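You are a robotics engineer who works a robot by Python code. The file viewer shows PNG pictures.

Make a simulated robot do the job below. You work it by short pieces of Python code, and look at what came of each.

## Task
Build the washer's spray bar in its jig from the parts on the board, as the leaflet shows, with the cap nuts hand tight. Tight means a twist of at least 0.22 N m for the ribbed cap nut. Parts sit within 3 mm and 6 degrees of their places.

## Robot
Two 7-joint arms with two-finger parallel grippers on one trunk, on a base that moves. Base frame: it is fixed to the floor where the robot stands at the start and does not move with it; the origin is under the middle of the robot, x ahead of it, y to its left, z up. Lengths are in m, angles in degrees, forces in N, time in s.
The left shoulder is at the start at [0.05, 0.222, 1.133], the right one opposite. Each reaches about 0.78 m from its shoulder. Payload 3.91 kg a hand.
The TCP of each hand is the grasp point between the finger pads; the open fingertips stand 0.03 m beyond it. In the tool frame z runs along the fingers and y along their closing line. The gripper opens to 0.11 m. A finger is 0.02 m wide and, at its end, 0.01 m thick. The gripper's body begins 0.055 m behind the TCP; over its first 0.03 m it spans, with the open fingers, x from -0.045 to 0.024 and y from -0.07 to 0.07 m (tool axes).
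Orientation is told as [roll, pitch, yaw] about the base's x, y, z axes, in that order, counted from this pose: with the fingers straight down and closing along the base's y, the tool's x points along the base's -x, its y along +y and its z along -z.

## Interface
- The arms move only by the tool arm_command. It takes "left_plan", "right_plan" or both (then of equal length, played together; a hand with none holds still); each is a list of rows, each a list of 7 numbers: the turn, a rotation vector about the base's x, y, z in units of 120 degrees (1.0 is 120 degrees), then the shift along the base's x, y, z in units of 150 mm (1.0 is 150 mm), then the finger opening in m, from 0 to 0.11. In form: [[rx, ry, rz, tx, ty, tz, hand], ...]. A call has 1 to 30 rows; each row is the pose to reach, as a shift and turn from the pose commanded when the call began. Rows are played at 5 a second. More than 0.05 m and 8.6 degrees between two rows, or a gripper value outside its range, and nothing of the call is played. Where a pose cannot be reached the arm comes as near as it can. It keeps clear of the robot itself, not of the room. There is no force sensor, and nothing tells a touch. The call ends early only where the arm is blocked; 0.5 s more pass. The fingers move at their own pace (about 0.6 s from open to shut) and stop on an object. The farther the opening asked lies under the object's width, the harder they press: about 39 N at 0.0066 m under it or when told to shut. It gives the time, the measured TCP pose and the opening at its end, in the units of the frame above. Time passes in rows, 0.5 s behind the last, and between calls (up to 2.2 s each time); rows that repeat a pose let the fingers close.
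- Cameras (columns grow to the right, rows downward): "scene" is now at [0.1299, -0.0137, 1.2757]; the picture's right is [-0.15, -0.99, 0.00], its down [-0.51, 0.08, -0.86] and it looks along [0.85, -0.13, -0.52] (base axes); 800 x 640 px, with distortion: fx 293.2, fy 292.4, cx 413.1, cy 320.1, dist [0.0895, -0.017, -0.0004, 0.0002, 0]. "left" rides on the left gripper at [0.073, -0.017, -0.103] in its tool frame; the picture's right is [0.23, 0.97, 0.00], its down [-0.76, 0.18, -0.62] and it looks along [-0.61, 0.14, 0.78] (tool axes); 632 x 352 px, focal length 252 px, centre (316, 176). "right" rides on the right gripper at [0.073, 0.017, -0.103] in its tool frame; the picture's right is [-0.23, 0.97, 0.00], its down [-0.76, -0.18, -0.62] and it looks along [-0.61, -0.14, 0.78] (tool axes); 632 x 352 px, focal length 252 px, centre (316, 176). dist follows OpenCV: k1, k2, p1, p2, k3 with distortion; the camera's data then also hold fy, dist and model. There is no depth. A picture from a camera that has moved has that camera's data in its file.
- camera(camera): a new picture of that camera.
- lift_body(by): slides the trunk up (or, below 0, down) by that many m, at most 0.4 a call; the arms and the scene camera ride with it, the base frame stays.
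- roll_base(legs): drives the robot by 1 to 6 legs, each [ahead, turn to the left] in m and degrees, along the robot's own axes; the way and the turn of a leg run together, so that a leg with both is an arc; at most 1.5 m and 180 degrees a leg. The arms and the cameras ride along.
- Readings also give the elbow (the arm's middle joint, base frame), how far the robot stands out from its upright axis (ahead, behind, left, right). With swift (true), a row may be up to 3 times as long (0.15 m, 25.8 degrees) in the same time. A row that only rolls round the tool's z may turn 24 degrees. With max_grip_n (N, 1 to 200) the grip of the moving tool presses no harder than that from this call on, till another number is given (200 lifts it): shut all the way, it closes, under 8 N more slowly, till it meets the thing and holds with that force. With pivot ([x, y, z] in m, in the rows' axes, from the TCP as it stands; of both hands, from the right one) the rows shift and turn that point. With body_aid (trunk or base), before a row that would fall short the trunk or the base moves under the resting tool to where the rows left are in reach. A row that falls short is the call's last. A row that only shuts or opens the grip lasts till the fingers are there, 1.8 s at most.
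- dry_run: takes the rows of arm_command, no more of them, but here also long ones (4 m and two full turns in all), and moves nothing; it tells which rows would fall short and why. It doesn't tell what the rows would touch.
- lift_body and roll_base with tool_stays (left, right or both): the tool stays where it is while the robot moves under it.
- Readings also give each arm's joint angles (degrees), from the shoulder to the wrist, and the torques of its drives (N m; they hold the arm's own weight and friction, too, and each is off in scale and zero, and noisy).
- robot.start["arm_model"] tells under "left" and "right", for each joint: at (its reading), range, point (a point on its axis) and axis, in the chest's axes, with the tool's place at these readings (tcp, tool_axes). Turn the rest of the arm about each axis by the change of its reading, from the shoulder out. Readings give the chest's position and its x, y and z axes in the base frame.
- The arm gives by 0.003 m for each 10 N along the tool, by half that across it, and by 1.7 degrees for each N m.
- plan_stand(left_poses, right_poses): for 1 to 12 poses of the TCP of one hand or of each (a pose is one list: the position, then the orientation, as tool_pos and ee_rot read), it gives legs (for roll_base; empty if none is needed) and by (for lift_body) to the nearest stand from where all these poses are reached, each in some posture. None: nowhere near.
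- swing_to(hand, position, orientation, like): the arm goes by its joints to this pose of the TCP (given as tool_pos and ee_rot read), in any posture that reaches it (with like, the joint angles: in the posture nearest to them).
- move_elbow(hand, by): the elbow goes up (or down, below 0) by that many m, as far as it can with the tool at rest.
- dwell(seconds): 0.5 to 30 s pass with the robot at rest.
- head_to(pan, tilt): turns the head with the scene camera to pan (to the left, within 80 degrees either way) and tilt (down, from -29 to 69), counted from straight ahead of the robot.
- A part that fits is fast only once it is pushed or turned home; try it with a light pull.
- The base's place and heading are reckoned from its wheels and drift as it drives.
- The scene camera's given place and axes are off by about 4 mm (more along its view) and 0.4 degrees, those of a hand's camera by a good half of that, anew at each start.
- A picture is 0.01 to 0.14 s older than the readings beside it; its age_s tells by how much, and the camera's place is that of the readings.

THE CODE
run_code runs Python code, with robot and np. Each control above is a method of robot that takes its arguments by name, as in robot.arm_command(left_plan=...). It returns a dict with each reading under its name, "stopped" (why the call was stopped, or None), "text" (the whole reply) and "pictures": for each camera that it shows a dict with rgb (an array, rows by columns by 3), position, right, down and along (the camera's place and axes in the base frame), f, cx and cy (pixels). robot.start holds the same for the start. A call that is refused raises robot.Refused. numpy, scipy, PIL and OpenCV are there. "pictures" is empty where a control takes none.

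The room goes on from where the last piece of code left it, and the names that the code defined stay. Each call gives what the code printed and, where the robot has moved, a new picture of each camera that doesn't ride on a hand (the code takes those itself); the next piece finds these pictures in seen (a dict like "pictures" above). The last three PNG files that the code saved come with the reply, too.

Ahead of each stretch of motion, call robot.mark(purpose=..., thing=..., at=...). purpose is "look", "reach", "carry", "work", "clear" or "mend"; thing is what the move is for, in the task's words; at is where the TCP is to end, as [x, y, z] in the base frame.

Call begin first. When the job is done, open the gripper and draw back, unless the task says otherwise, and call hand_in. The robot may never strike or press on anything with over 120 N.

Request:
begin()

```text
The code runs in /workdir/runs/start0.
t: 0.0
left_tool_pos: [0.4001, 0.0549, 1.1155]
left_ee_rot: [0.0, -0.1, -0.1]
left_grip_width: 0.1098
left_joint angles: [106.1, 22.4, -77.3, 95.3, -72.7, 106.8, -102.8]
left_joint torques: [7.76, 1.09, 6.59, -1.54, 0.02, 0.02, 0.09]
left_elbow: [0.3187, 0.3182, 1.216]
right_tool_pos: [0.3547, -0.3024, 1.1729]
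right_ee_rot: [0.0, 0.1, -0.1]
right_grip_width: 0.1099
right_joint angles: [-11.1, 129.7, 33.3, 104.8, -47.7, 94.8, -147.5]
right_joint torques: [7.0, 6.03, 5.01, -3.2, -0.03, -0.03, -0.06]
right_elbow: [0.1077, -0.4442, 1.3262]
trunk travel left (down, up): [-0.375, 0.107]
robot x, y, heading: [0.0001, -0.0014, 0.2]
stands out: [0.445, 0.293, 0.38, 0.519]
chest position: [-0.001, -0.0005, 1.1316]
chest axes: [[1.0, 0.0, 0.0], [0.0, 1.0, 0.0], [0.0, 0.0, 1.0]]
head pan, tilt: [-8.6, 31.2]
at 0 s; pictures: scene
```

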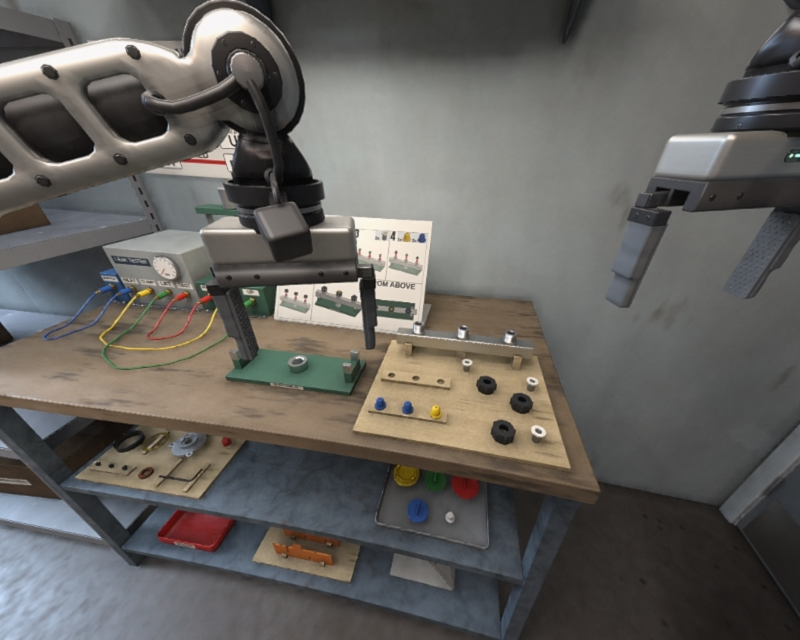

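```python
from PIL import Image
import cv2, json
print(robot.start.keys())
for k,v in robot.start.items():
    if k not in('pictures','text'): print(k, v)
def grab(cam,name=None,scale=1):
    r=robot.camera(camera=cam); p=r['pictures'][cam]
    im=Image.fromarray(p['rgb'])
    if scale!=1: im=im.resize((int(im.width*scale),int(im.height*scale)),Image.LANCZOS)
    if name: im.save(name)
    return p
pl=grab('left','l0.png',2); pr=grab('right','r0.png',2); ps=grab('scene')
for p in (pl,pr,ps): print({k:v for k,v in p.items() if k!='rgb'})
def crop(p,x0,y0,x1,y1,s,name):
    Image.fromarray(p['rgb']).crop((x0,y0,x1,y1)).resize((int((x1-x0)*s),int((y1-y0)*s)),Image.BICUBIC).save(name)
crop(ps,210,200,600,490,3.5,'s0.png')
```

```text
dict_keys(['stopped', 'text', 't', 'left_tool_pos', 'left_ee_rot', 'left_grip_width', 'left_joint angles', 'left_joint torques', 'left_elbow', 'right_tool_pos', 'right_ee_rot', 'right_grip_width', 'right_joint angles', 'right_joint torques', 'right_elbow', 'trunk travel left (down, up)', 'robot x, y, heading', 'stands out', 'chest position', 'chest axes', 'head pan, tilt', 'pictures', 'arm_model'])
stopped None
t 0.0
left_tool_pos [0.4001, 0.0549, 1.1155]
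left_ee_rot [0.0, -0.1, -0.1]
left_grip_width 0.1098
left_joint angles [106.1, 22.4, -77.3, 95.3, -72.7, 106.8, -102.8]
left_joint torques [7.76, 1.09, 6.59, -1.54, 0.02, 0.02, 0.09]
left_elbow [0.3187, 0.3182, 1.216]
right_tool_pos [0.3547, -0.3024, 1.1729]
right_ee_rot [0.0, 0.1, -0.1]
right_grip_width 0.1099
right_joint angles [-11.1, 129.7, 33.3, 104.8, -47.7, 94.8, -147.5]
right_joint torques [7.0, 6.03, 5.01, -3.2, -0.03, -0.03, -0.06]
right_elbow [0.1077, -0.4442, 1.3262]
trunk travel left (down, up) [-0.375, 0.107]
robot x, y, heading [0.0001, -0.0014, 0.2]
stands out [0.445, 0.293, 0.38, 0.519]
chest position [-0.001, -0.0005, 1.1316]
chest axes [[1.0, 0.0, 0.0], [0.0, 1.0, 0.0], [0.0, 0.0, 1.0]]
head pan, tilt [-8.6, 31.2]
arm_model {'left': {'at': [106.11, 22.4, -77.27, 95.29, -72.69, 106.83, -102.85], 'range': [[-66.0, 170.0], [-23.0, 147.0], [-147.0, 147.0], [2.0, 144.0], [-164.0, 164.0], [-115.0, 115.0], [-172.0, 172.0]], 'point': [[0.05, 0.1578, 0.0], [0.05, 0.2222, 0.0], [0.1293, 0.2563, 0.0229], [0.3203, 0.3176, 0.0827], [0.3581, 0.2375, 0.1151], [0.3998, 0.0548, 0.1718], [0.3998, 0.0548, 0.1168]], 'axis': [[0.0, -1.0, 0.0], [-0.2775, 0.0, 0.9607], [-0.8882, -0.381, -0.2566], [0.3513, -0.2037, -0.9138], [-0.2128, 0.9331, -0.2898], [0.975, 0.2222, -0.0002], [0.0002, 0.0004, 1.0]], 'slides': [False, False, False, False, False, False, False], 'tcp': [0.3997, 0.0547, -0.0182], 'tool_axes': [[-1.0, 0.0002, 0.0002], [0.0002, 1.0, -0.0004], [-0.0002, -0.0004, -1.0]]}, 'right': {'at': [-11.11, 129.75, 33.31, 104.83, -47.67, 94.82, -147.45], 'range': [[-66.0, 170.0], [-23.0, 147.0], [-147.0, 147.0], [2.0, 144.0], [-164.0, 164.0], [-115.0, 115.0], [-172.0, 172.0]], 'point': [[0.05, -0.1578, 0.0], [0.05, -0.2222, 0.0], [0.061, -0.2909, 0.056], [0.1047, -0.444, 0.1918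], [0.1891, -0.4077, 0.213], [0.3536, -0.3027, 0.2295], [0.3536, -0.3027, 0.1745]], 'axis': [[0.0, -1.0, 0.0], [-0.9813, 0.0, 0.1927], [0.1232, -0.7689, 0.6274], [-0.4151, 0.5344, 0.7363], [0.8399, 0.5362, 0.0844], [-0.5381, 0.8429, -0.0005], [0.0006, -0.0003, -1.0]], 'slides': [False, False, False, False, False, False, False], 'tcp': [0.3537, -0.3027, 0.0395], 'tool_axes': [[-1.0, -0.0001, -0.0006], [-0.0001, 1.0, -0.0003], [0.0006, -0.0003, -1.0]]}}
{'position': array([0.3289, 0.0377, 1.2176]), 'right': array([-2.270e-01,  9.739e-01,  5.000e-04]), 'down': array([0.7622, 0.1773, 0.6226]), 'along': array([ 0.6062,  0.1416, -0.7826]), 'f': 252.0, 'cx': 316.0, 'cy': 176.0, 'age_s': 0.09}
{'position': array([ 0.2795, -0.2854,  1.2749]), 'right': array([ 0.2277,  0.9738, -0.0015]), 'down': array([ 0.7608, -0.1769,  0.6244]), 'along': array([ 0.6077, -0.1435, -0.7811]), 'f': 252.0, 'cx': 316.0, 'cy': 176.0, 'age_s': 0.105}
{'position': array([ 0.1299, -0.0137,  1.2757]), 'right': array([-0.1501, -0.9887,  0.    ]), 'down': array([-0.512 ,  0.0778, -0.8554]), 'along': array([ 0.8457, -0.1284, -0.5179]), 'f': 293.2, 'cx': 413.1, 'cy': 320.1, 'fy': 292.4, 'dist': array([ 0.0895, -0.017 , -0.0004,  0.0002,  0.    ]), 'model': 'radial', 'age_s': 0.078}
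at 0 s; pictures: l0.png, r0.png, s0.png
```

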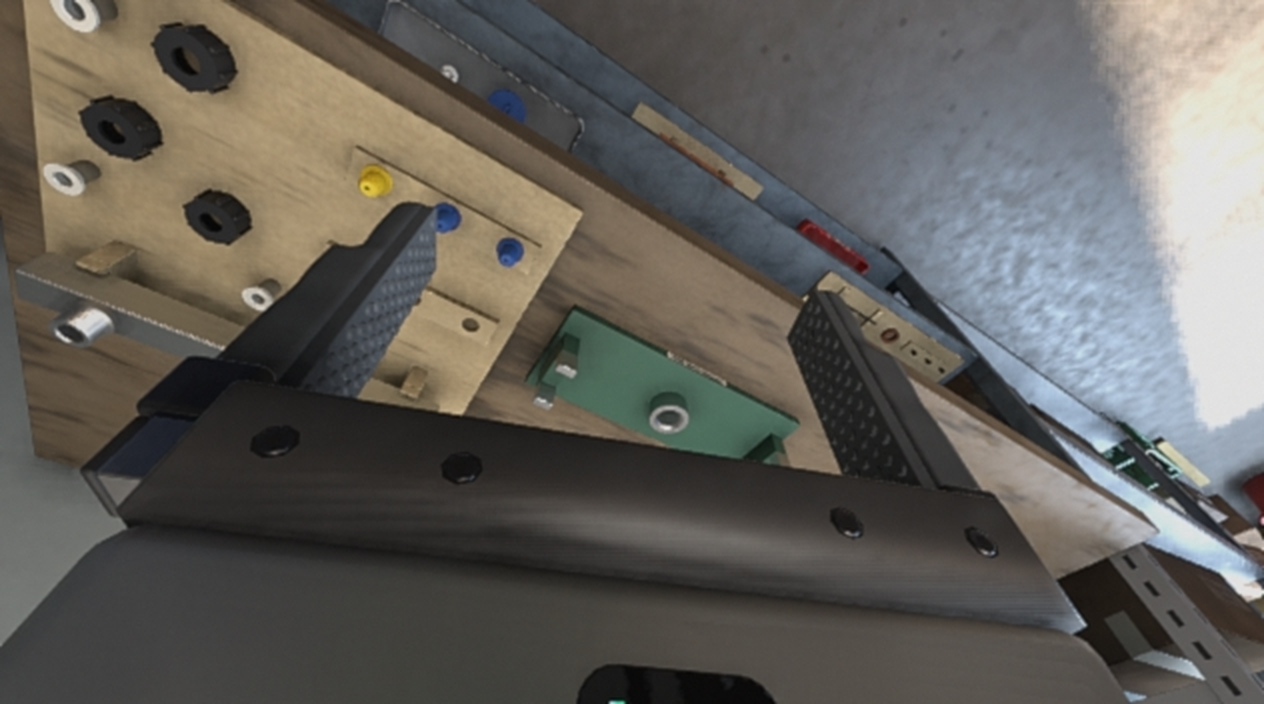

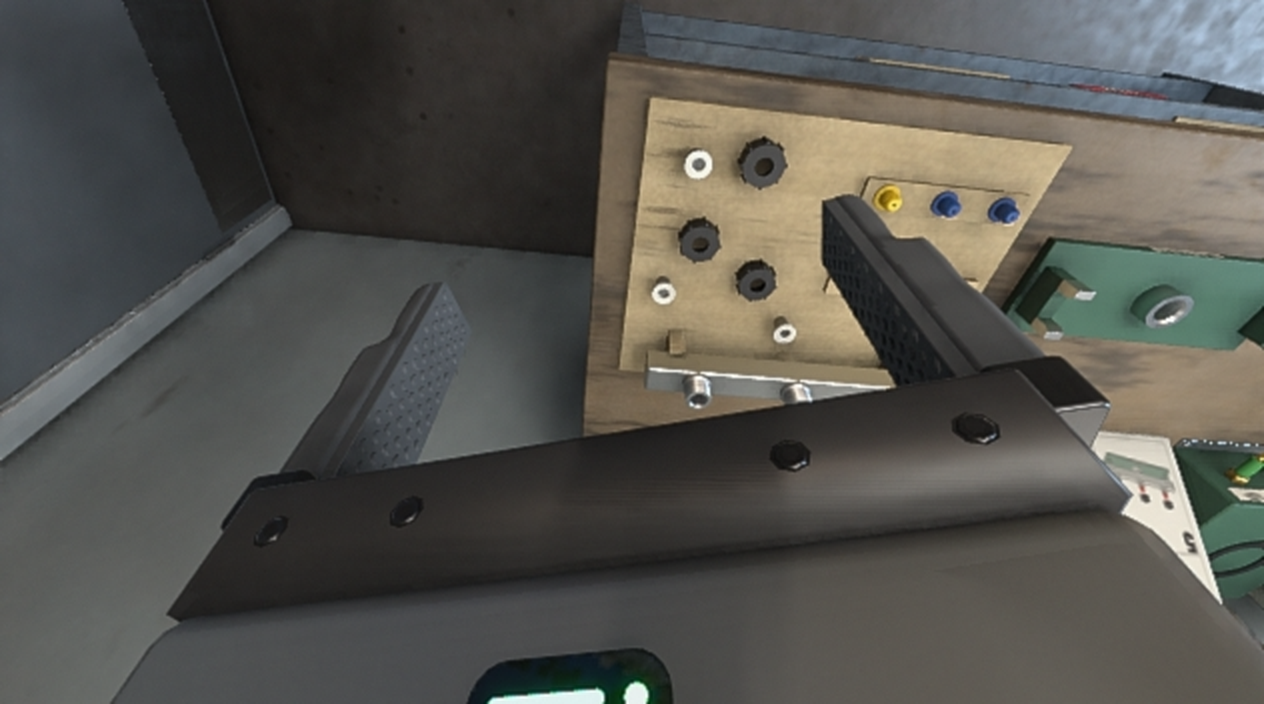

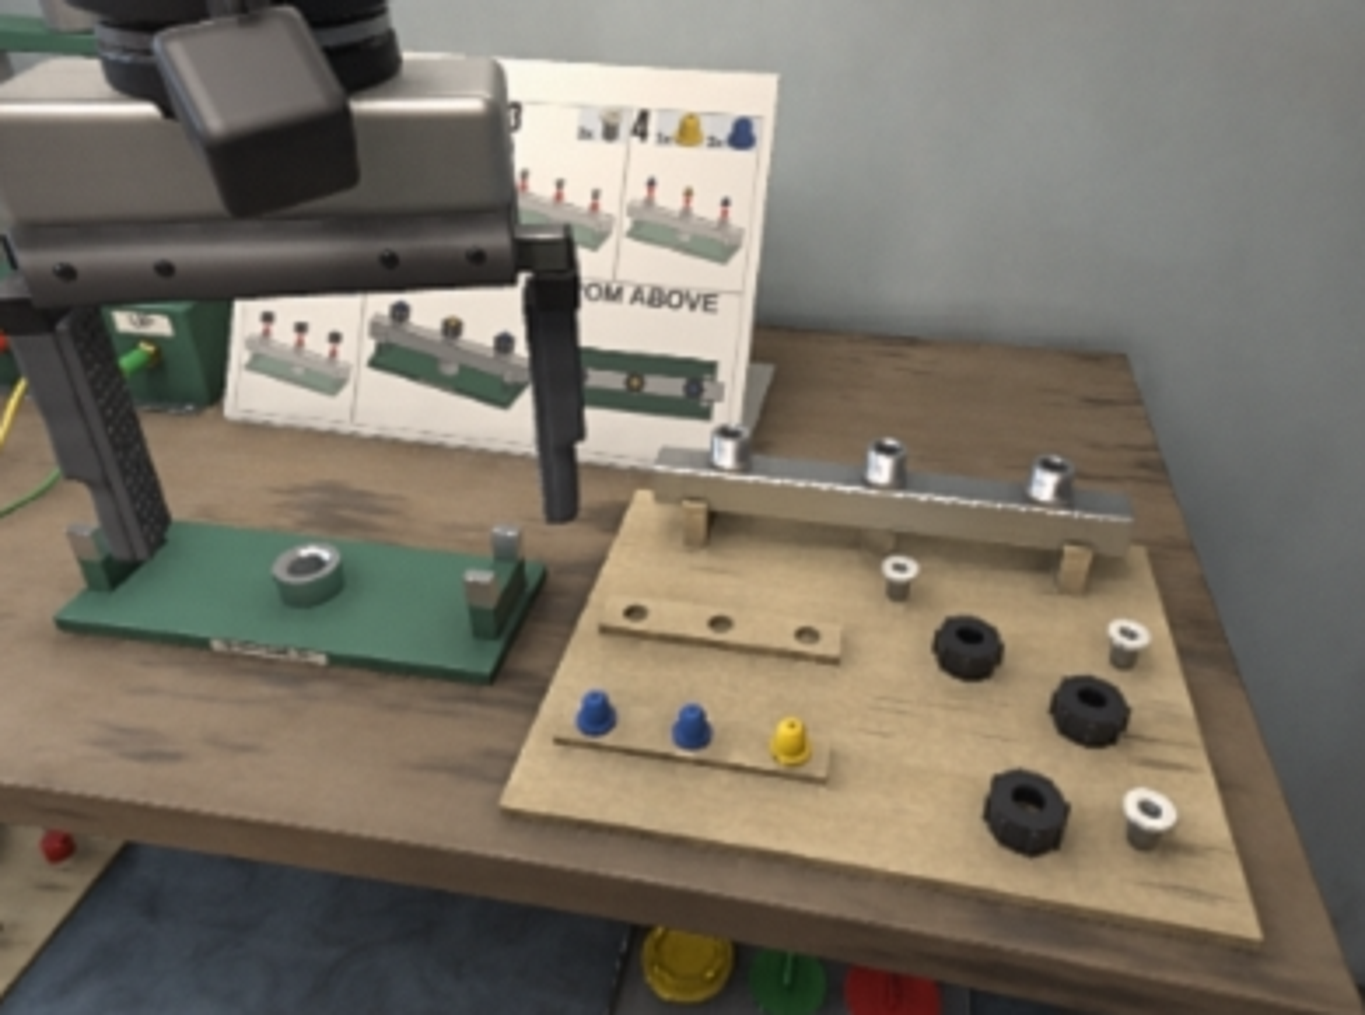

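```python
def ray(p,u,v):
    fx=p['f']; fy=p.get('fy',fx)
    if 'dist' in p:
        K=np.array([[fx,0,p['cx']],[0,fy,p['cy']],[0,0,1.]])
        xy=cv2.undistortPoints(np.array([[[u,v]]],float),K,np.array(p['dist'],float))[0,0]
    else: xy=np.array([(u-p['cx'])/fx,(v-p['cy'])/fy])
    d=xy[0]*p['right']+xy[1]*p['down']+p['along']
    return np.array(p['position'],float), d/np.linalg.norm(d)
def proj(p,X):
    X=np.atleast_2d(np.array(X,float))-p['position']
    c=np.stack([X@p['right'],X@p['down'],X@p['along']],1)
    fx=p['f']; fy=p.get('fy',fx)
    K=np.array([[fx,0,p['cx']],[0,fy,p['cy']],[0,0,1.]])
    uv,_=cv2.projectPoints(c,np.zeros(3),np.zeros(3),K,np.array(p.get('dist',np.zeros(5)),float))
    return uv[:,0,:].squeeze()
def tri(obs):
    A=np.zeros((3,3));b=np.zeros(3)
    for p,u,v in obs:
        o,d=ray(p,u,v);M=np.eye(3)-np.outer(d,d);A+=M;b+=M@o
    X=np.linalg.solve(A,b)
    return X,[np.round(proj(p,X)-[u,v],1) for p,u,v in obs]
def onz(p,u,v,z):
    o,d=ray(p,u,v); return o+d*(z-o[2])/d[2]
np.set_printoptions(precision=4,suppress=True,linewidth=160)
S=lambda x,y:(ps,210+(x+.5)/3.5-.5,200+(y+.5)/3.5-.5)
L=lambda x,y:(pl,(x+.5)/2-.5,(y+.5)/2-.5)
R=lambda x,y:(pr,(x+.5)/2-.5,(y+.5)/2-.5)
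pts={'board_nl':[S(502,806),L(582,212),R(1072,146)],
'board_nr':[S(1260,937),R(650,98)],
'str1':[S(1149,808),L(76,8),R(698,164)],
'str2':[S(1128,634),L(64,179),R(663,293)],
'str3':[S(899,569),L(258,298),R(784,333)],
'nut1':[S(1026,798),L(187,56),R(764,166)],
'nut2':[S(1089,698),L(113,130),R(700,243)],
'nut3':[S(968,635),L(212,218),R(757,283)],
'yel':[S(792,724),L(367,187),R(894,203)],
'blue2':[S(596,695),L(509,259),R(1013,217)],
'jigring':[S(307,562),L(668,419),R(1170,310)],
'port_r':[S(1053,466),L(72,330),R(697,398)],
'jig_nr':[S(494,672),L(576,308),R(1053,239)],
'jigpost':[S(480,575),L(565,372),R(1084,295)],
}
for k,o in pts.items():
    X,e=tri(o);print(k,X,e)
crop(ps,265,210,445,345,7,'s1.png')
crop(pr,290,30,632,300,4,'r1.png')
crop(pl,0,0,420,250,3.3,'l1.png')
```

```text
board_nl [0.4872 0.0372 0.8441] [array([ 0.5, -1.2]), array([ 1.5, -2.4]), array([-0.6,  1.6])]
board_nr [ 0.3719 -0.293   0.8408] [array([0.6, 0.5]), array([0.3, 0.5])]
str1 [ 0.4234 -0.2658  0.8669] [array([ 0.5, -0.9]), array([ 1.5, -2.4]), array([0.1, 1.3])]
str2 [ 0.5356 -0.3159  0.8666] [array([ 0.7, -1.2]), array([ 2.3, -2.3]), array([0.1, 0.9])]
str3 [ 0.6093 -0.206   0.8668] [array([ 0.8, -1.2]), array([ 2.1, -2.2]), array([0.2, 0.8])]
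nut1 [ 0.4375 -0.2136  0.8637] [array([ 1. , -0.5]), array([ 1.6, -1.1]), array([0.2, 0.8])]
nut2 [ 0.4943 -0.2737  0.8633] [array([ 1. , -0.7]), array([ 2.1, -1.9]), array([0.4, 1.2])]
nut3 [ 0.5468 -0.2272  0.8641] [array([ 1. , -0.3]), array([ 1.5, -1.3]), array([0.5, 1.1])]
yel [ 0.4923 -0.1113  0.8698] [array([ 0.7, -0.6]), array([ 1.5, -2.5]), array([0.1, 1.8])]
blue2 [ 0.5275 -0.012   0.8692] [array([ 0.1, -0.4]), array([ 0.6, -1.8]), array([-0.1,  1.3])]
jigring [0.6615 0.1537 0.8738] [array([ 1.1, -0.7]), array([ 1.5, -2.2]), array([0.4, 1.7])]
port_r [ 0.6233 -0.3019  0.924 ] [array([ 0.7, -0.7]), array([ 2. , -1.8]), array([0.3, 0.8])]
jig_nr [0.5743 0.0448 0.8472] [array([-0.1,  0.2]), array([ 0.2, -2. ]), array([0.3, 2. ])]
jigpost [0.6036 0.0469 0.8976] [array([ 0.7, -1. ]), array([ 1.5, -2.7]), array([0.1, 1.6])]
at 0 s; pictures: s1.png, r1.png, l1.png
```

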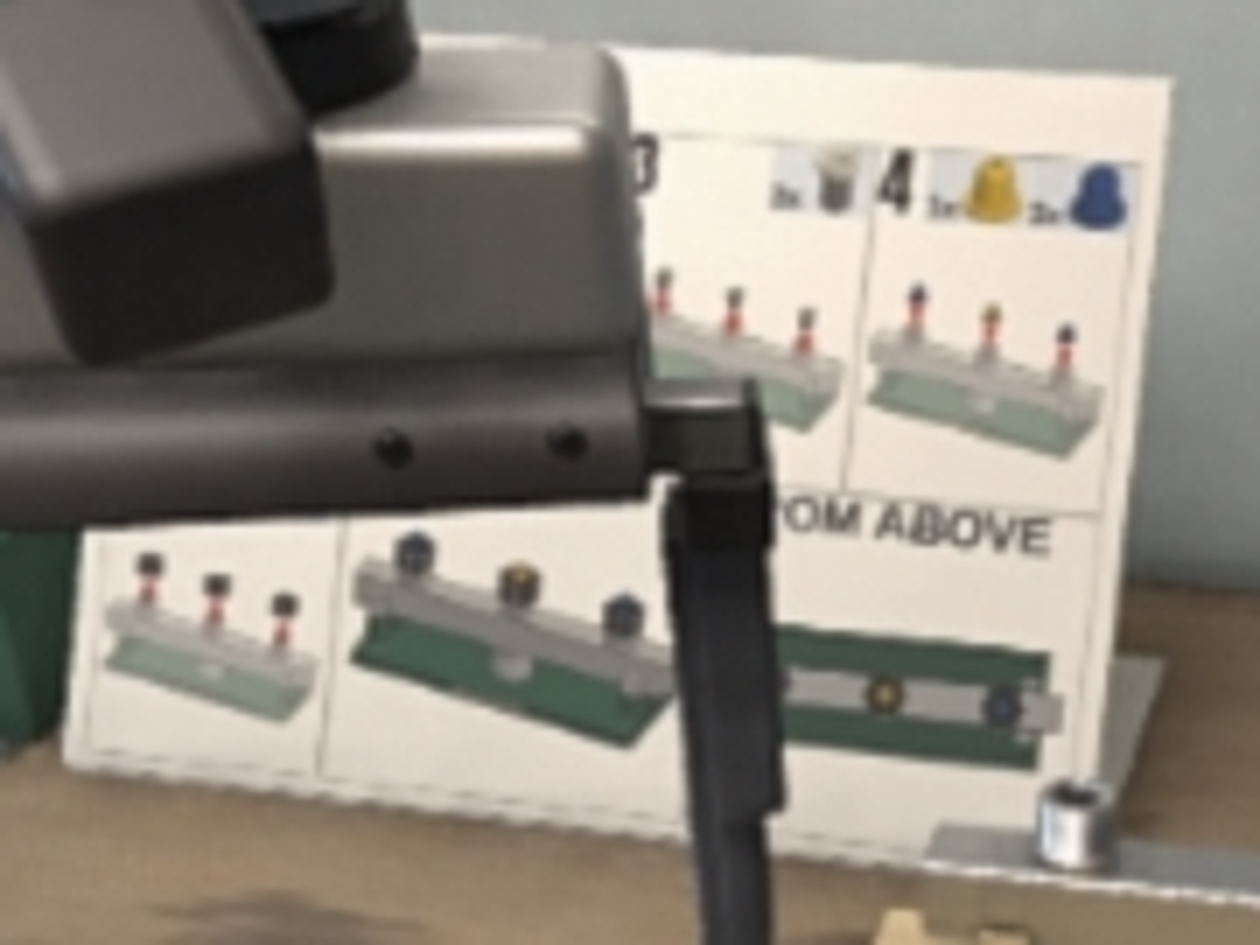

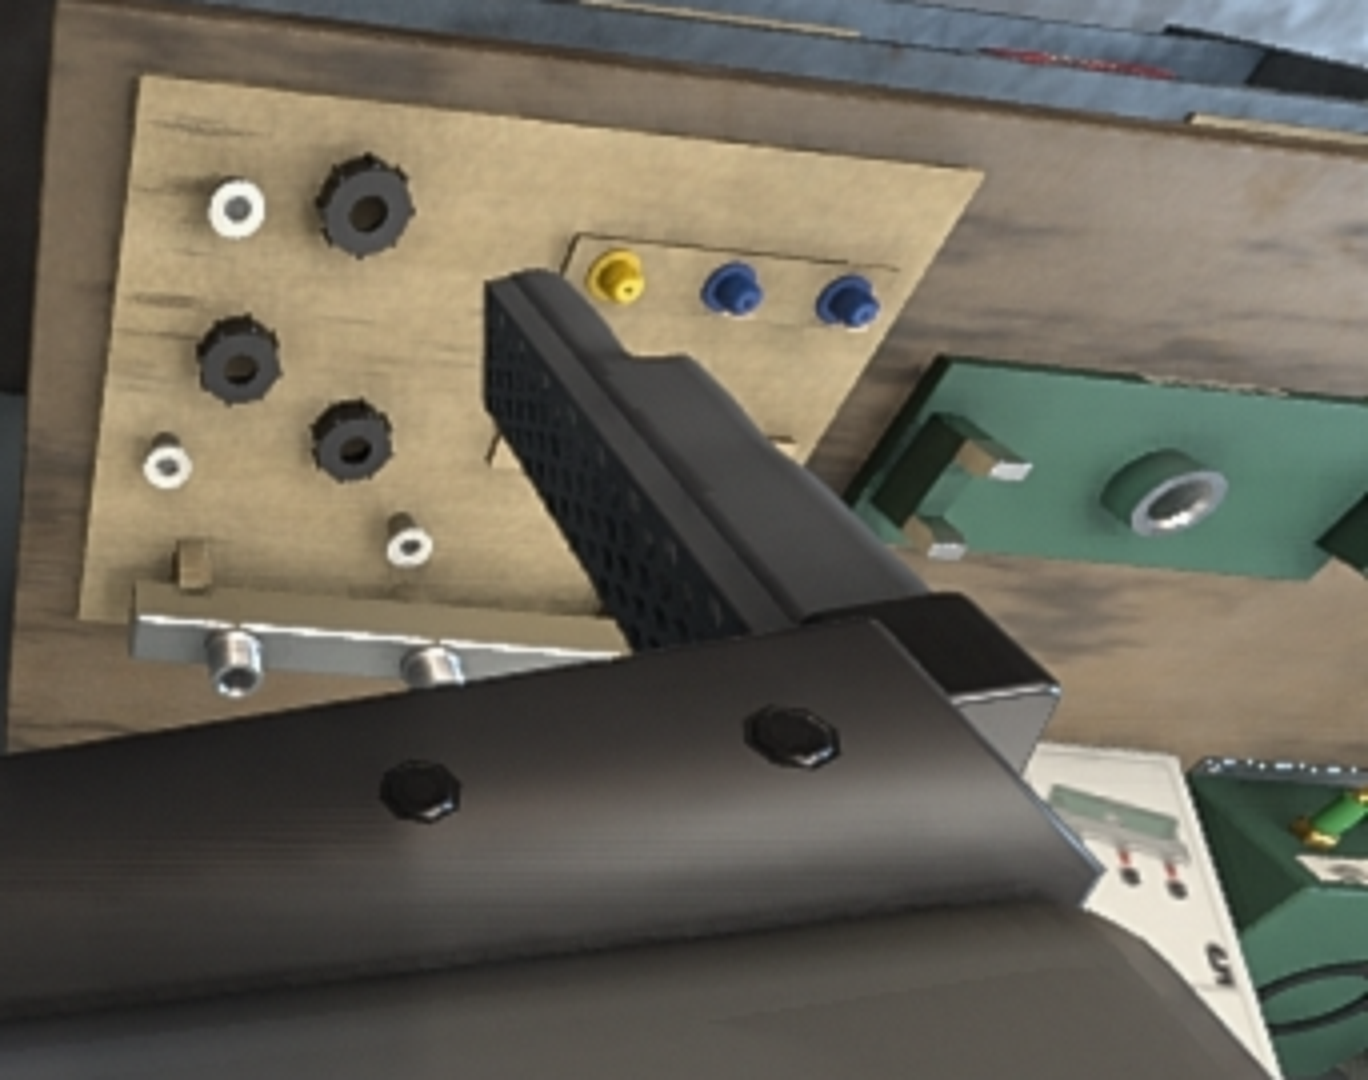

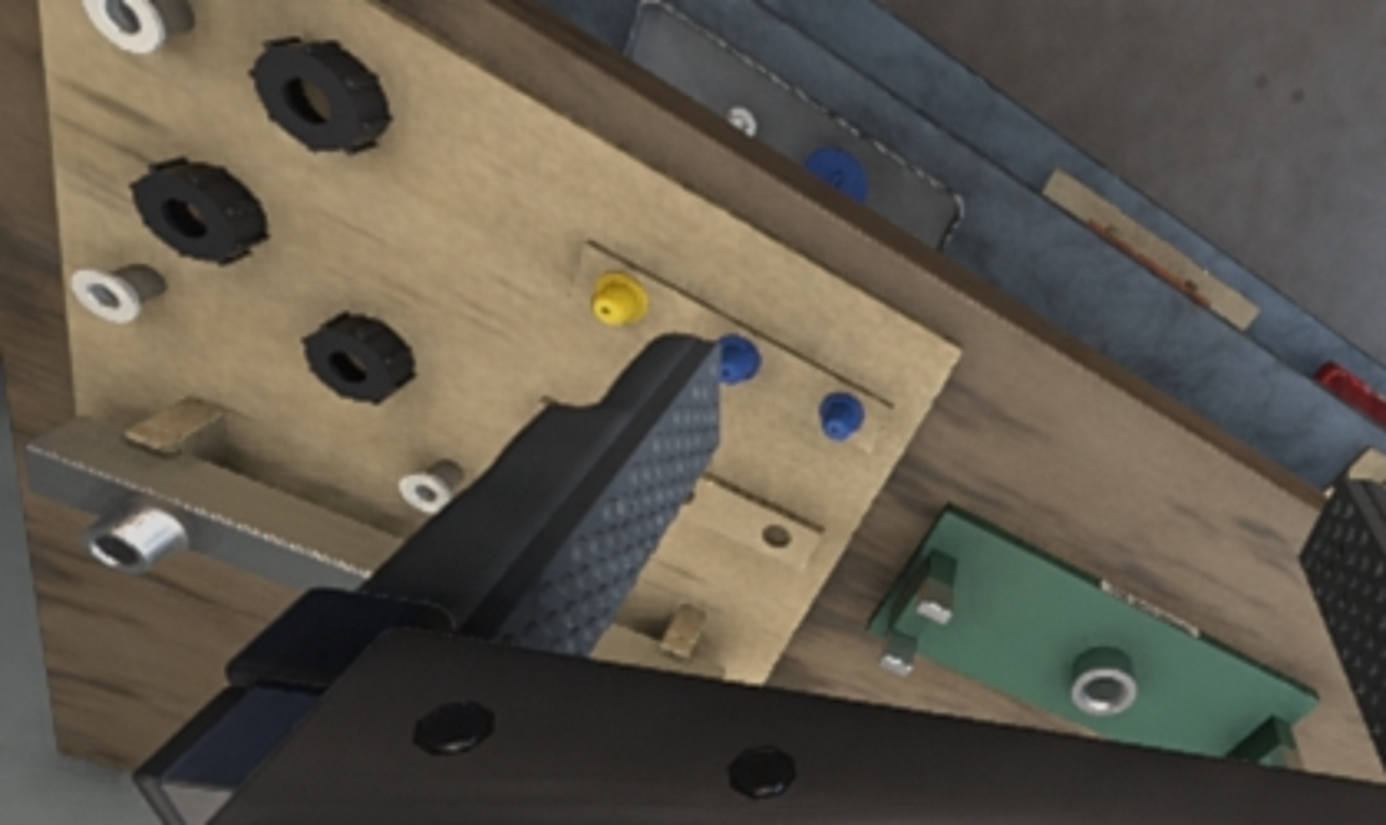

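```python
th=np.radians(-19.2); D=np.array([np.cos(th),np.sin(th),0]); E=np.array([-np.sin(th),np.cos(th),0])
def de(X): return np.array([X@D,X@E,X[2]])
more={'table_nr':[(ps,599,490),R(610,56)],'port_m':[S(886,449)],}
print(tri(more['table_nr']))
for nm,(u,v,z) in {'edge1':(300,449,.838),'edge2':(100,412,.838),'edge3':(500,476,.838),'port_m':(*S(886,449)[1:],.924),'port_l':(*S(730,434)[1:],.924),'port_r':(*S(1053,466)[1:],.924),
   'leaf_bl':(274,320,.838),'leaf_br':(421,335,.838),'post_ln':(*S(83,530)[1:],.8976),'post_rf':(*S(507,531)[1:],.8976),'post_rn':(*S(480,575)[1:],.8976),'ring':(*S(307,562)[1:],.874),'back':(480,297,.838)}.items():
    X=onz(ps,u,v,z);print(nm,X,de(X))
P=[[0.657,-0.205,0.92,0,0,71],[0.6615,0.154,0.92,0,0,71],[0.695,0.25,0.96,0,0,-19],[0.695,0.25,1.03,0,0,-19],[0.4234,-0.2658,0.89,0,0,-19],[0.5356,-0.3159,0.89,0,0,-19],[0.5356,-0.3159,0.98,0,0,-19],[0.657,-0.205,1.0,0,0,71]]
r=robot.plan_stand(left_poses=P);print(r['text'])
r=robot.plan_stand(right_poses=P);print(r['text'])
```

```text
(array([ 0.338 , -0.3164,  0.8365]), [array([1.1, 0.9]), array([0.6, 0.8])])
edge1 [0.4672 0.123  0.838 ] [0.4008 0.2698 0.838 ]
edge2 [0.6113 0.4855 0.838 ] [0.4177 0.6595 0.838 ]
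edge3 [ 0.3745 -0.1834  0.838 ] [ 0.414  -0.0501  0.838 ]
port_m [ 0.6545 -0.2045  0.924 ] [0.6854 0.0221 0.924 ]
port_l [ 0.6871 -0.11    0.924 ] [0.685 0.122 0.924]
port_r [ 0.6208 -0.2992  0.924 ] [ 0.6847 -0.0784  0.924 ]
leaf_bl [0.9042 0.2672 0.838 ] [0.766  0.5497 0.838 ]
leaf_br [ 0.7657 -0.1315  0.838 ] [0.7663 0.1277 0.838 ]
post_ln [0.6804 0.2784 0.8976] [0.551  0.4867 0.8976]
post_rf [0.6397 0.0339 0.8976] [0.593  0.2424 0.8976]
post_rn [0.6005 0.0481 0.8976] [0.5512 0.2429 0.8976]
ring [0.6592 0.1555 0.874 ] [0.5713 0.3636 0.874 ]
back [ 0.9572 -0.3623  0.838 ] [ 1.0231 -0.0273  0.838 ]
legs: [[0.075, 0.0], [0.0, -60.0]]
by: 0.0
legs: [[0.0, 53.1], [0.375, 0.0], [0.0, -53.1]]
by: 0.0
at 0 s; pictures: scene
```

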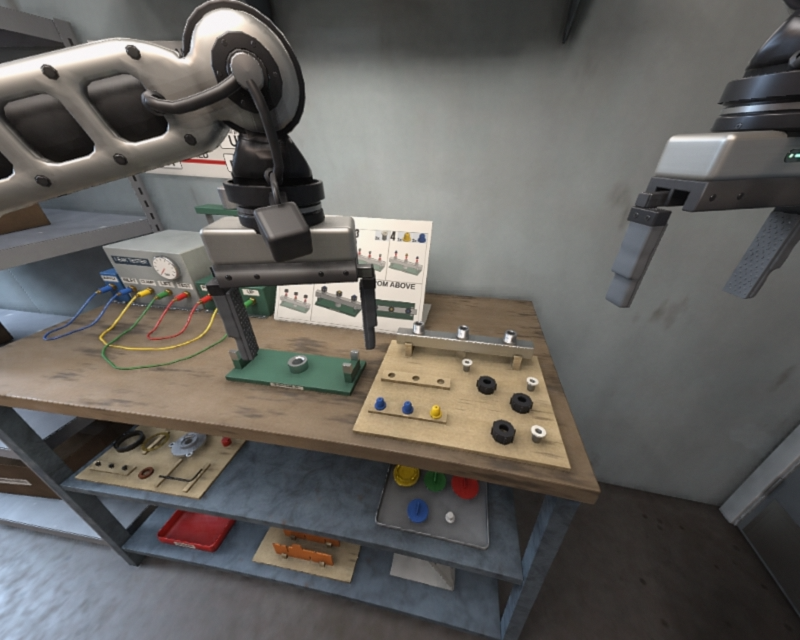

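```python
from scipy.spatial.transform import Rotation as Rot, Slerp
from scipy.optimize import least_squares
R0=np.diag([-1.,1,-1])
def Rof(rpy): return Rot.from_euler('xyz',rpy,degrees=True).as_matrix()@R0
def rpyof(Rm): return Rot.from_matrix(Rm@R0).as_euler('xyz',degrees=True)
AM=robot.start['arm_model']['left']
def fk(q,full=False):
    Rm=np.eye(3);t=np.zeros(3);pts=[]
    for i in range(7):
        a=np.array(AM['axis'][i]);a=a/np.linalg.norm(a);p=np.array(AM['point'][i])
        pts.append(Rm@p+t)
        Ri=Rot.from_rotvec(a*np.radians(q[i]-AM['at'][i])).as_matrix()
        t=t+Rm@(p-Ri@p);Rm=Rm@Ri
    out=(Rm@np.array(AM['tcp'])+t,Rm@np.array(AM['tool_axes']).T)
    return out+(pts,) if full else out
lo,hi=np.array(AM['range']).T
def ik(p,Rm,q0):
    def f(q):
        a,b=fk(q);return np.r_[(a-p)*1000,Rot.from_matrix(b@Rm.T).as_rotvec()*300,(q-q0)*0.003]
    s=least_squares(f,np.clip(q0,lo+1.01,hi-1.01),bounds=(lo+1,hi-1));return s.x,np.linalg.norm(s.fun[:6])
def test_stand(x,y,h,cz=1.1316):
    Rb=Rot.from_euler('z',h,degrees=True).as_matrix()
    for nm,p in dict(bar=[0.655,-0.205,0.92],barup=[0.655,-0.205,1.03],jig=[0.66,0.155,0.92],p3=[0.693,0.25,0.95],p3up=[0.693,0.25,1.02],p1=[0.627,0.06,.95],s1=[0.4234,-0.2658,0.885],s2=[0.5356,-0.3159,0.885],s2up=[0.5356,-0.3159,1.0],b2=[.5275,-.012,.885],y=[.4923,-.111,.885]).items():
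        q,e=ik(Rb.T@(np.array(p)-[x,y,cz]),Rb.T@Rof([0,0,70.8]),np.array([70,30,-60,80,-60,100,-40.]))
        print(nm,np.round(q),round(e,2),Rb@fk(q,True)[2][3]+[x,y,cz])
test_stand(0.068,-0.0355,-55)
```

```text
bar [ 71.  61. -68.  86. -99.  95. -32.] 0.0 [0.5732 0.071  1.0881]
barup [ 84.  59. -65.  84. -95. 110. -32.] 0.0 [0.5769 0.0557 1.1236]
jig [ 69. 121. -85. 103. -82.  75. -72.] 0.0 [0.4247 0.3064 1.1812]
p3 [ 73. 123. -84.  85. -80.  82. -93.] 0.0 [0.4137 0.3132 1.1767]
p3up [ 75. 123. -72.  83. -83.  97. -92.] 0.0 [0.4137 0.3136 1.1742]
p1 [ 70. 114. -75. 115. -84.  83. -52.] 0.0 [0.4541 0.2891 1.171 ]
s1 [  65.   43.  -71.  114. -106.   98.   12.] 0.0 [ 0.5554 -0.0115  1.0393]
s2 [  72.   42.  -74.   87. -104.   93.  -11.] 0.0 [ 0.5582 -0.0283  1.0638]
s2up [ 84.  41. -70.  87. -95. 106. -10.] 0.0 [ 0.5627 -0.0386  1.1143]
b2 [ 62. 105. -80. 135. -97.  73. -23.] 0.0 [0.489  0.2602 1.1631]
y [  57.   81.  -68.  132. -101.   85.   -4.] 0.0 [0.5506 0.1704 1.1028]
at 0 s; pictures: none, as the robot has not moved
```

```python
ST={'last':robot.start}
def meas(r=None):
    r=r or ST['last']; return np.array(r['left_tool_pos']),Rof(r['left_ee_rot'])
def sync():
    ST['p'],ST['R']=meas()
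sync(); ST['g']=0.11
def show(r):
    print('t',r['t'],'stop',r['stopped'],'pos',r['left_tool_pos'],'rot',r['left_ee_rot'],'w',r['left_grip_width'],'q',r['left_joint angles'],'tq',r['left_joint torques'],'chest',r['chest position'])
def line(p0,Ra,g0,p1,Rb,g1,step=0.04,astep=8.0,ease=True,n=None):
    rv=Rot.from_matrix(Rb@Ra.T).as_rotvec()
    d=np.linalg.norm(np.array(p1)-p0);a=np.degrees(np.linalg.norm(rv))
    need=max(d/step,a/astep)
    if n is None: n=max(1,int(np.ceil(need+(1 if ease and need>2 else 0)-1e-6)))
    w=np.ones(n)
    if ease and need>2 and n>=3: w[0]=w[-1]=0.5
    s=np.cumsum(w)/w.sum()
    return [(p0+(np.array(p1)-p0)*k,Rot.from_rotvec(rv*k).as_matrix()@Ra,g0+(g1-g0)*k) for k in s]
def torows(poses):
    rows=[]
    for p,Rm,g in poses:
        rv=np.degrees(Rot.from_matrix(Rm@ST['R'].T).as_rotvec())
        rows.append([*(rv/120),*((np.array(p)-ST['p'])/0.15),float(np.clip(g,0,0.11))])
    return [[float(x) for x in r] for r in rows]
def play(poses,dry=False,quiet=False,**kw):
    if dry:
        r=robot.dry_run(left_plan=torows(poses[:30]));print(r['text']);return r
    for i in range(0,len(poses),30):
        ch=poses[i:i+30]
        r=robot.arm_command(left_plan=torows(ch),**kw);ST['last']=r
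        ST['p'],ST['R'],ST['g']=np.array(ch[-1][0],float),ch[-1][1],ch[-1][2]
        if r['stopped']:
            print(r['text']);sync();break
    if not quiet: show(r)
    return r
def to(p,rpy=None,g=None,**kw):
    Rb=ST['R'] if rpy is None else (Rof(rpy) if np.ndim(rpy)==1 else rpy)
    return line(ST['p'],ST['R'],ST['g'],np.array(p,float),Rb,ST['g'] if g is None else g,**kw)
P=to([0.455,0.365,1.055],[0,0,125.8],0.075)
print(len(P));play(P,dry=True)
```

```text
17
every row is in reach
at 0 s; pictures: scene
```

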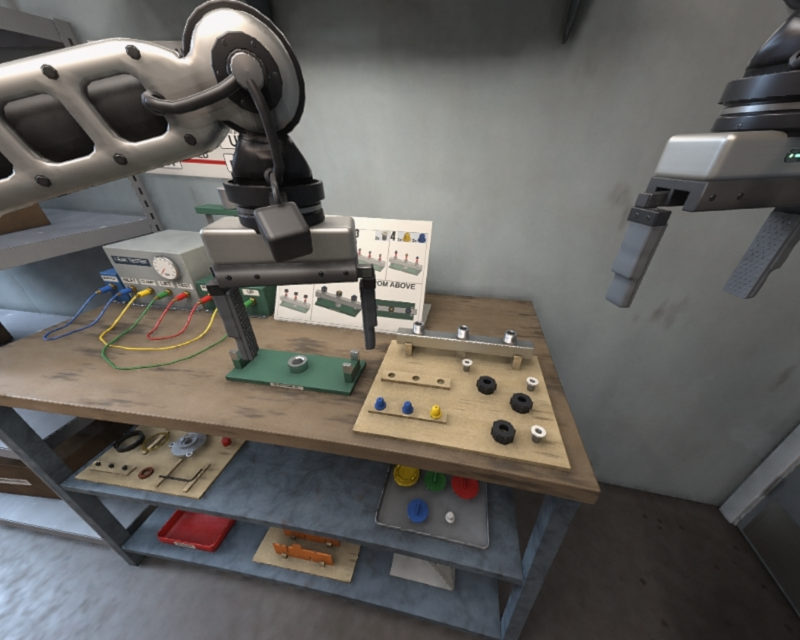

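```python
robot.mark(purpose="reach",thing="spray bar",at=[0.455,0.365,1.055])
r=play(P)
def grabn(cam,n=6):
    ps_=[robot.camera(camera=cam)['pictures'][cam] for i in range(n)]
    p=dict(ps_[-1]);p['rgb']=np.mean([q['rgb'].astype(float) for q in ps_],0).round().astype(np.uint8);return p
ps2=grabn('scene');pr2=grabn('right',3);pl2=grabn('left',3)
crop(ps2,265,205,445,345,8,'s1.png')
crop(ps2,210,300,590,480,4,'s2.png')
print(ps2['position'])
```

```text
t 4.0 stop None pos [0.454, 0.3646, 1.0551] rot [0.1, 0.1, 126.0] w 0.075 q [110.0, 62.9, -96.5, 90.0, -80.7, 101.2, -26.4] tq [6.9, -2.98, 6.95, -0.96, -0.07, -0.03, 0.05] chest [-0.0005, -0.0002, 1.1341]
[ 0.1299 -0.0137  1.2772]
at 4 s; pictures: scene, s1.png, s2.png
```

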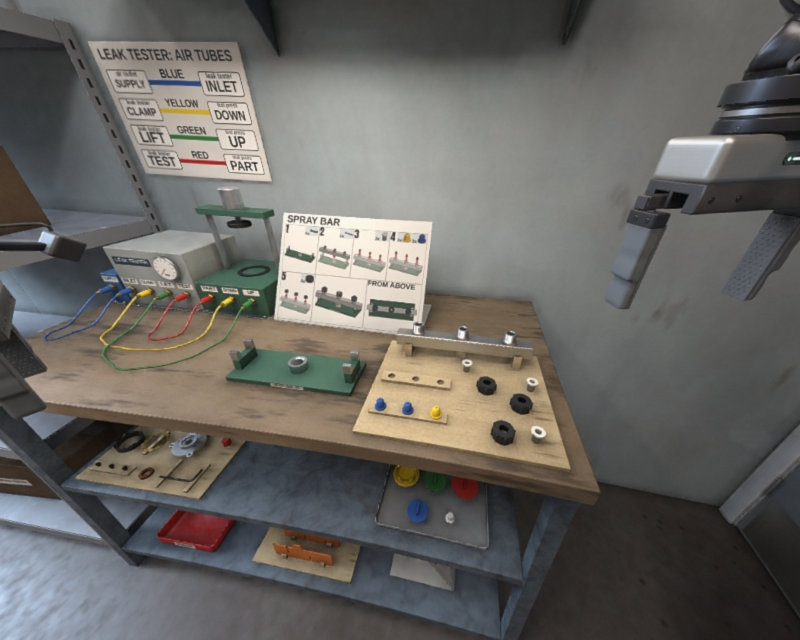

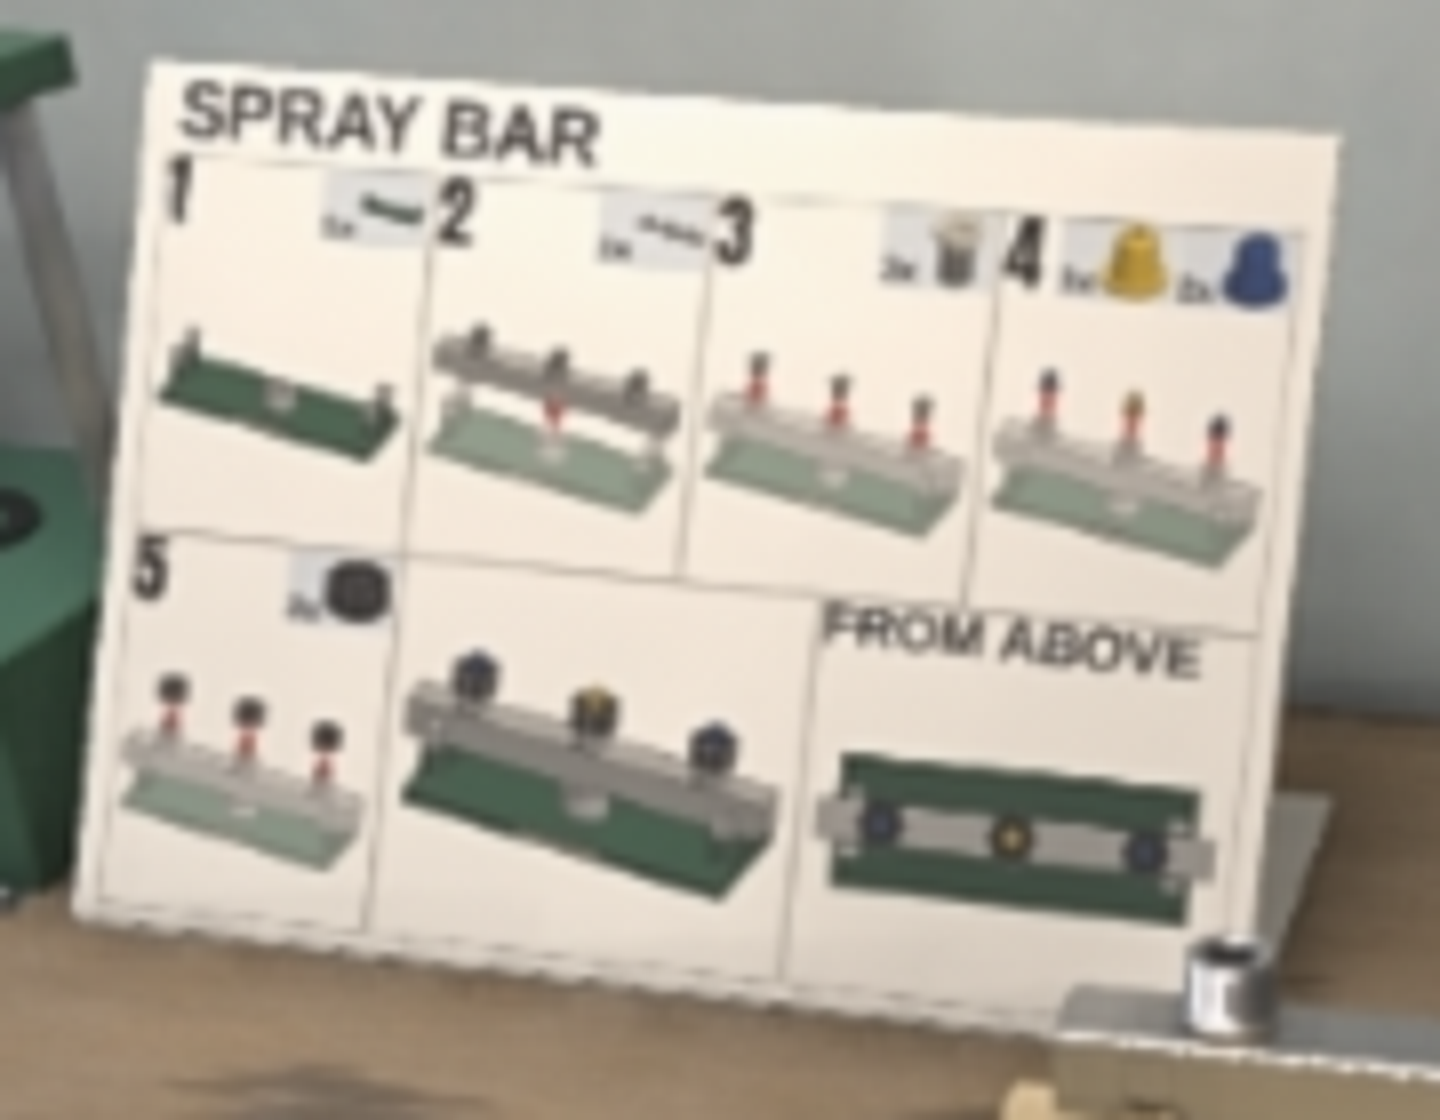

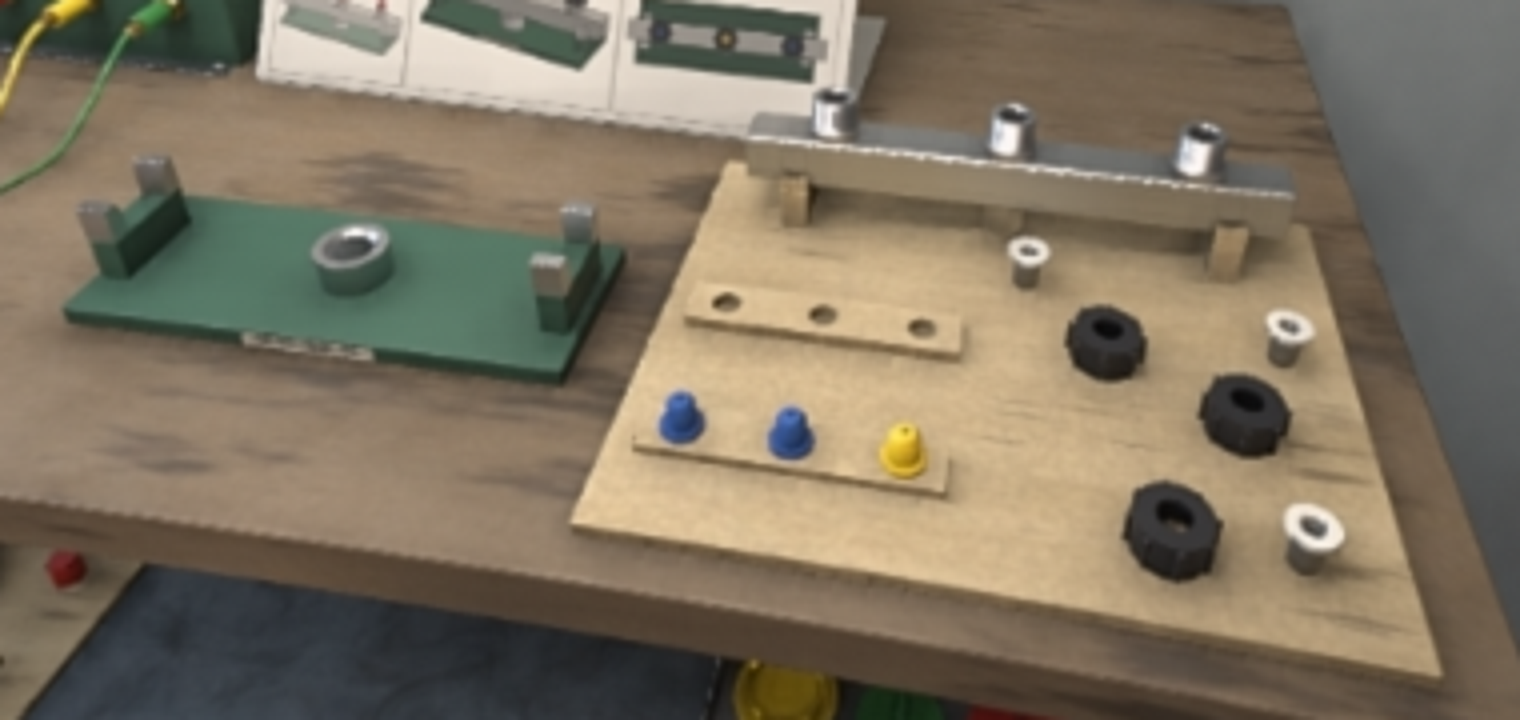

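```python
robot.mark(purpose="reach",thing="spray bar",at=[0.628,-0.199,1.055])
r=robot.roll_base(legs=[[0.08,-55]]);ST['last']=r;print(r['text'])
r=robot.head_to(pan=58,tilt=42);ST['last']=r;sync();show(r)
V={}
V['s3']=grabn('scene');V['l3']=grabn('left')
Image.fromarray(V['l3']['rgb']).resize((1580,880),Image.BICUBIC).save('l.png')
print({k:v for k,v in V['s3'].items() if k!='rgb'})
```

```text
t: 7.0
left_tool_pos: [0.6299, -0.1882, 1.0541]
left_ee_rot: [0.1, 0.2, 71.9]
left_grip_width: 0.075
left_joint angles: [109.9, 62.8, -96.4, 89.9, -80.7, 101.2, -26.7]
left_joint torques: [6.78, -1.97, 7.35, -0.76, 0.04, -0.03, 0.09]
left_elbow: [0.5716, 0.0874, 1.1885]
right_tool_pos: [0.0312, -0.5007, 1.1727]
right_ee_rot: [0.0, 0.0, -54.0]
right_grip_width: 0.1099
right_joint angles: [-11.1, 129.6, 33.2, 105.1, -47.8, 94.6, -147.3]
right_joint torques: [6.97, 6.67, 4.9, -3.39, -0.03, 0.0, -0.04]
right_elbow: [-0.2288, -0.3841, 1.3256]
trunk travel left (down, up): [-0.377, 0.106]
robot x, y, heading: [0.0676, -0.0343, -54.1]
stands out: [0.537, 0.293, 0.539, 0.519]
chest position: [0.069, -0.0344, 1.1348]
chest axes: [[0.5878, -0.809, 0.0002], [0.809, 0.5878, -0.0001], [0.0, 0.0002, 1.0]]
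head pan, tilt: [-8.6, 31.2]
t 8.7 stop None pos [0.6298, -0.1887, 1.0541] rot [0.0, 0.1, 71.7] w 0.075 q [109.9, 62.8, -96.4, 89.9, -80.7, 101.2, -26.7] tq [6.43, -2.64, 6.98, -1.06, -0.09, -0.04, 0.09] chest [0.0691, -0.0346, 1.1348]
{'position': array([ 0.176 , -0.0622,  1.2605]), 'right': array([ 0.0686, -0.9976,  0.    ]), 'down': array([-0.6685, -0.0459, -0.7422]), 'along': array([ 0.7405,  0.0509, -0.6701]), 'f': 293.2, 'cx': 413.1, 'cy': 320.1, 'fy': 292.4, 'dist': array([ 0.0895, -0.017 , -0.0004,  0.0002,  0.    ]), 'model': 'radial', 'age_s': 0.079}
at 9 s; pictures: scene, l.png
```

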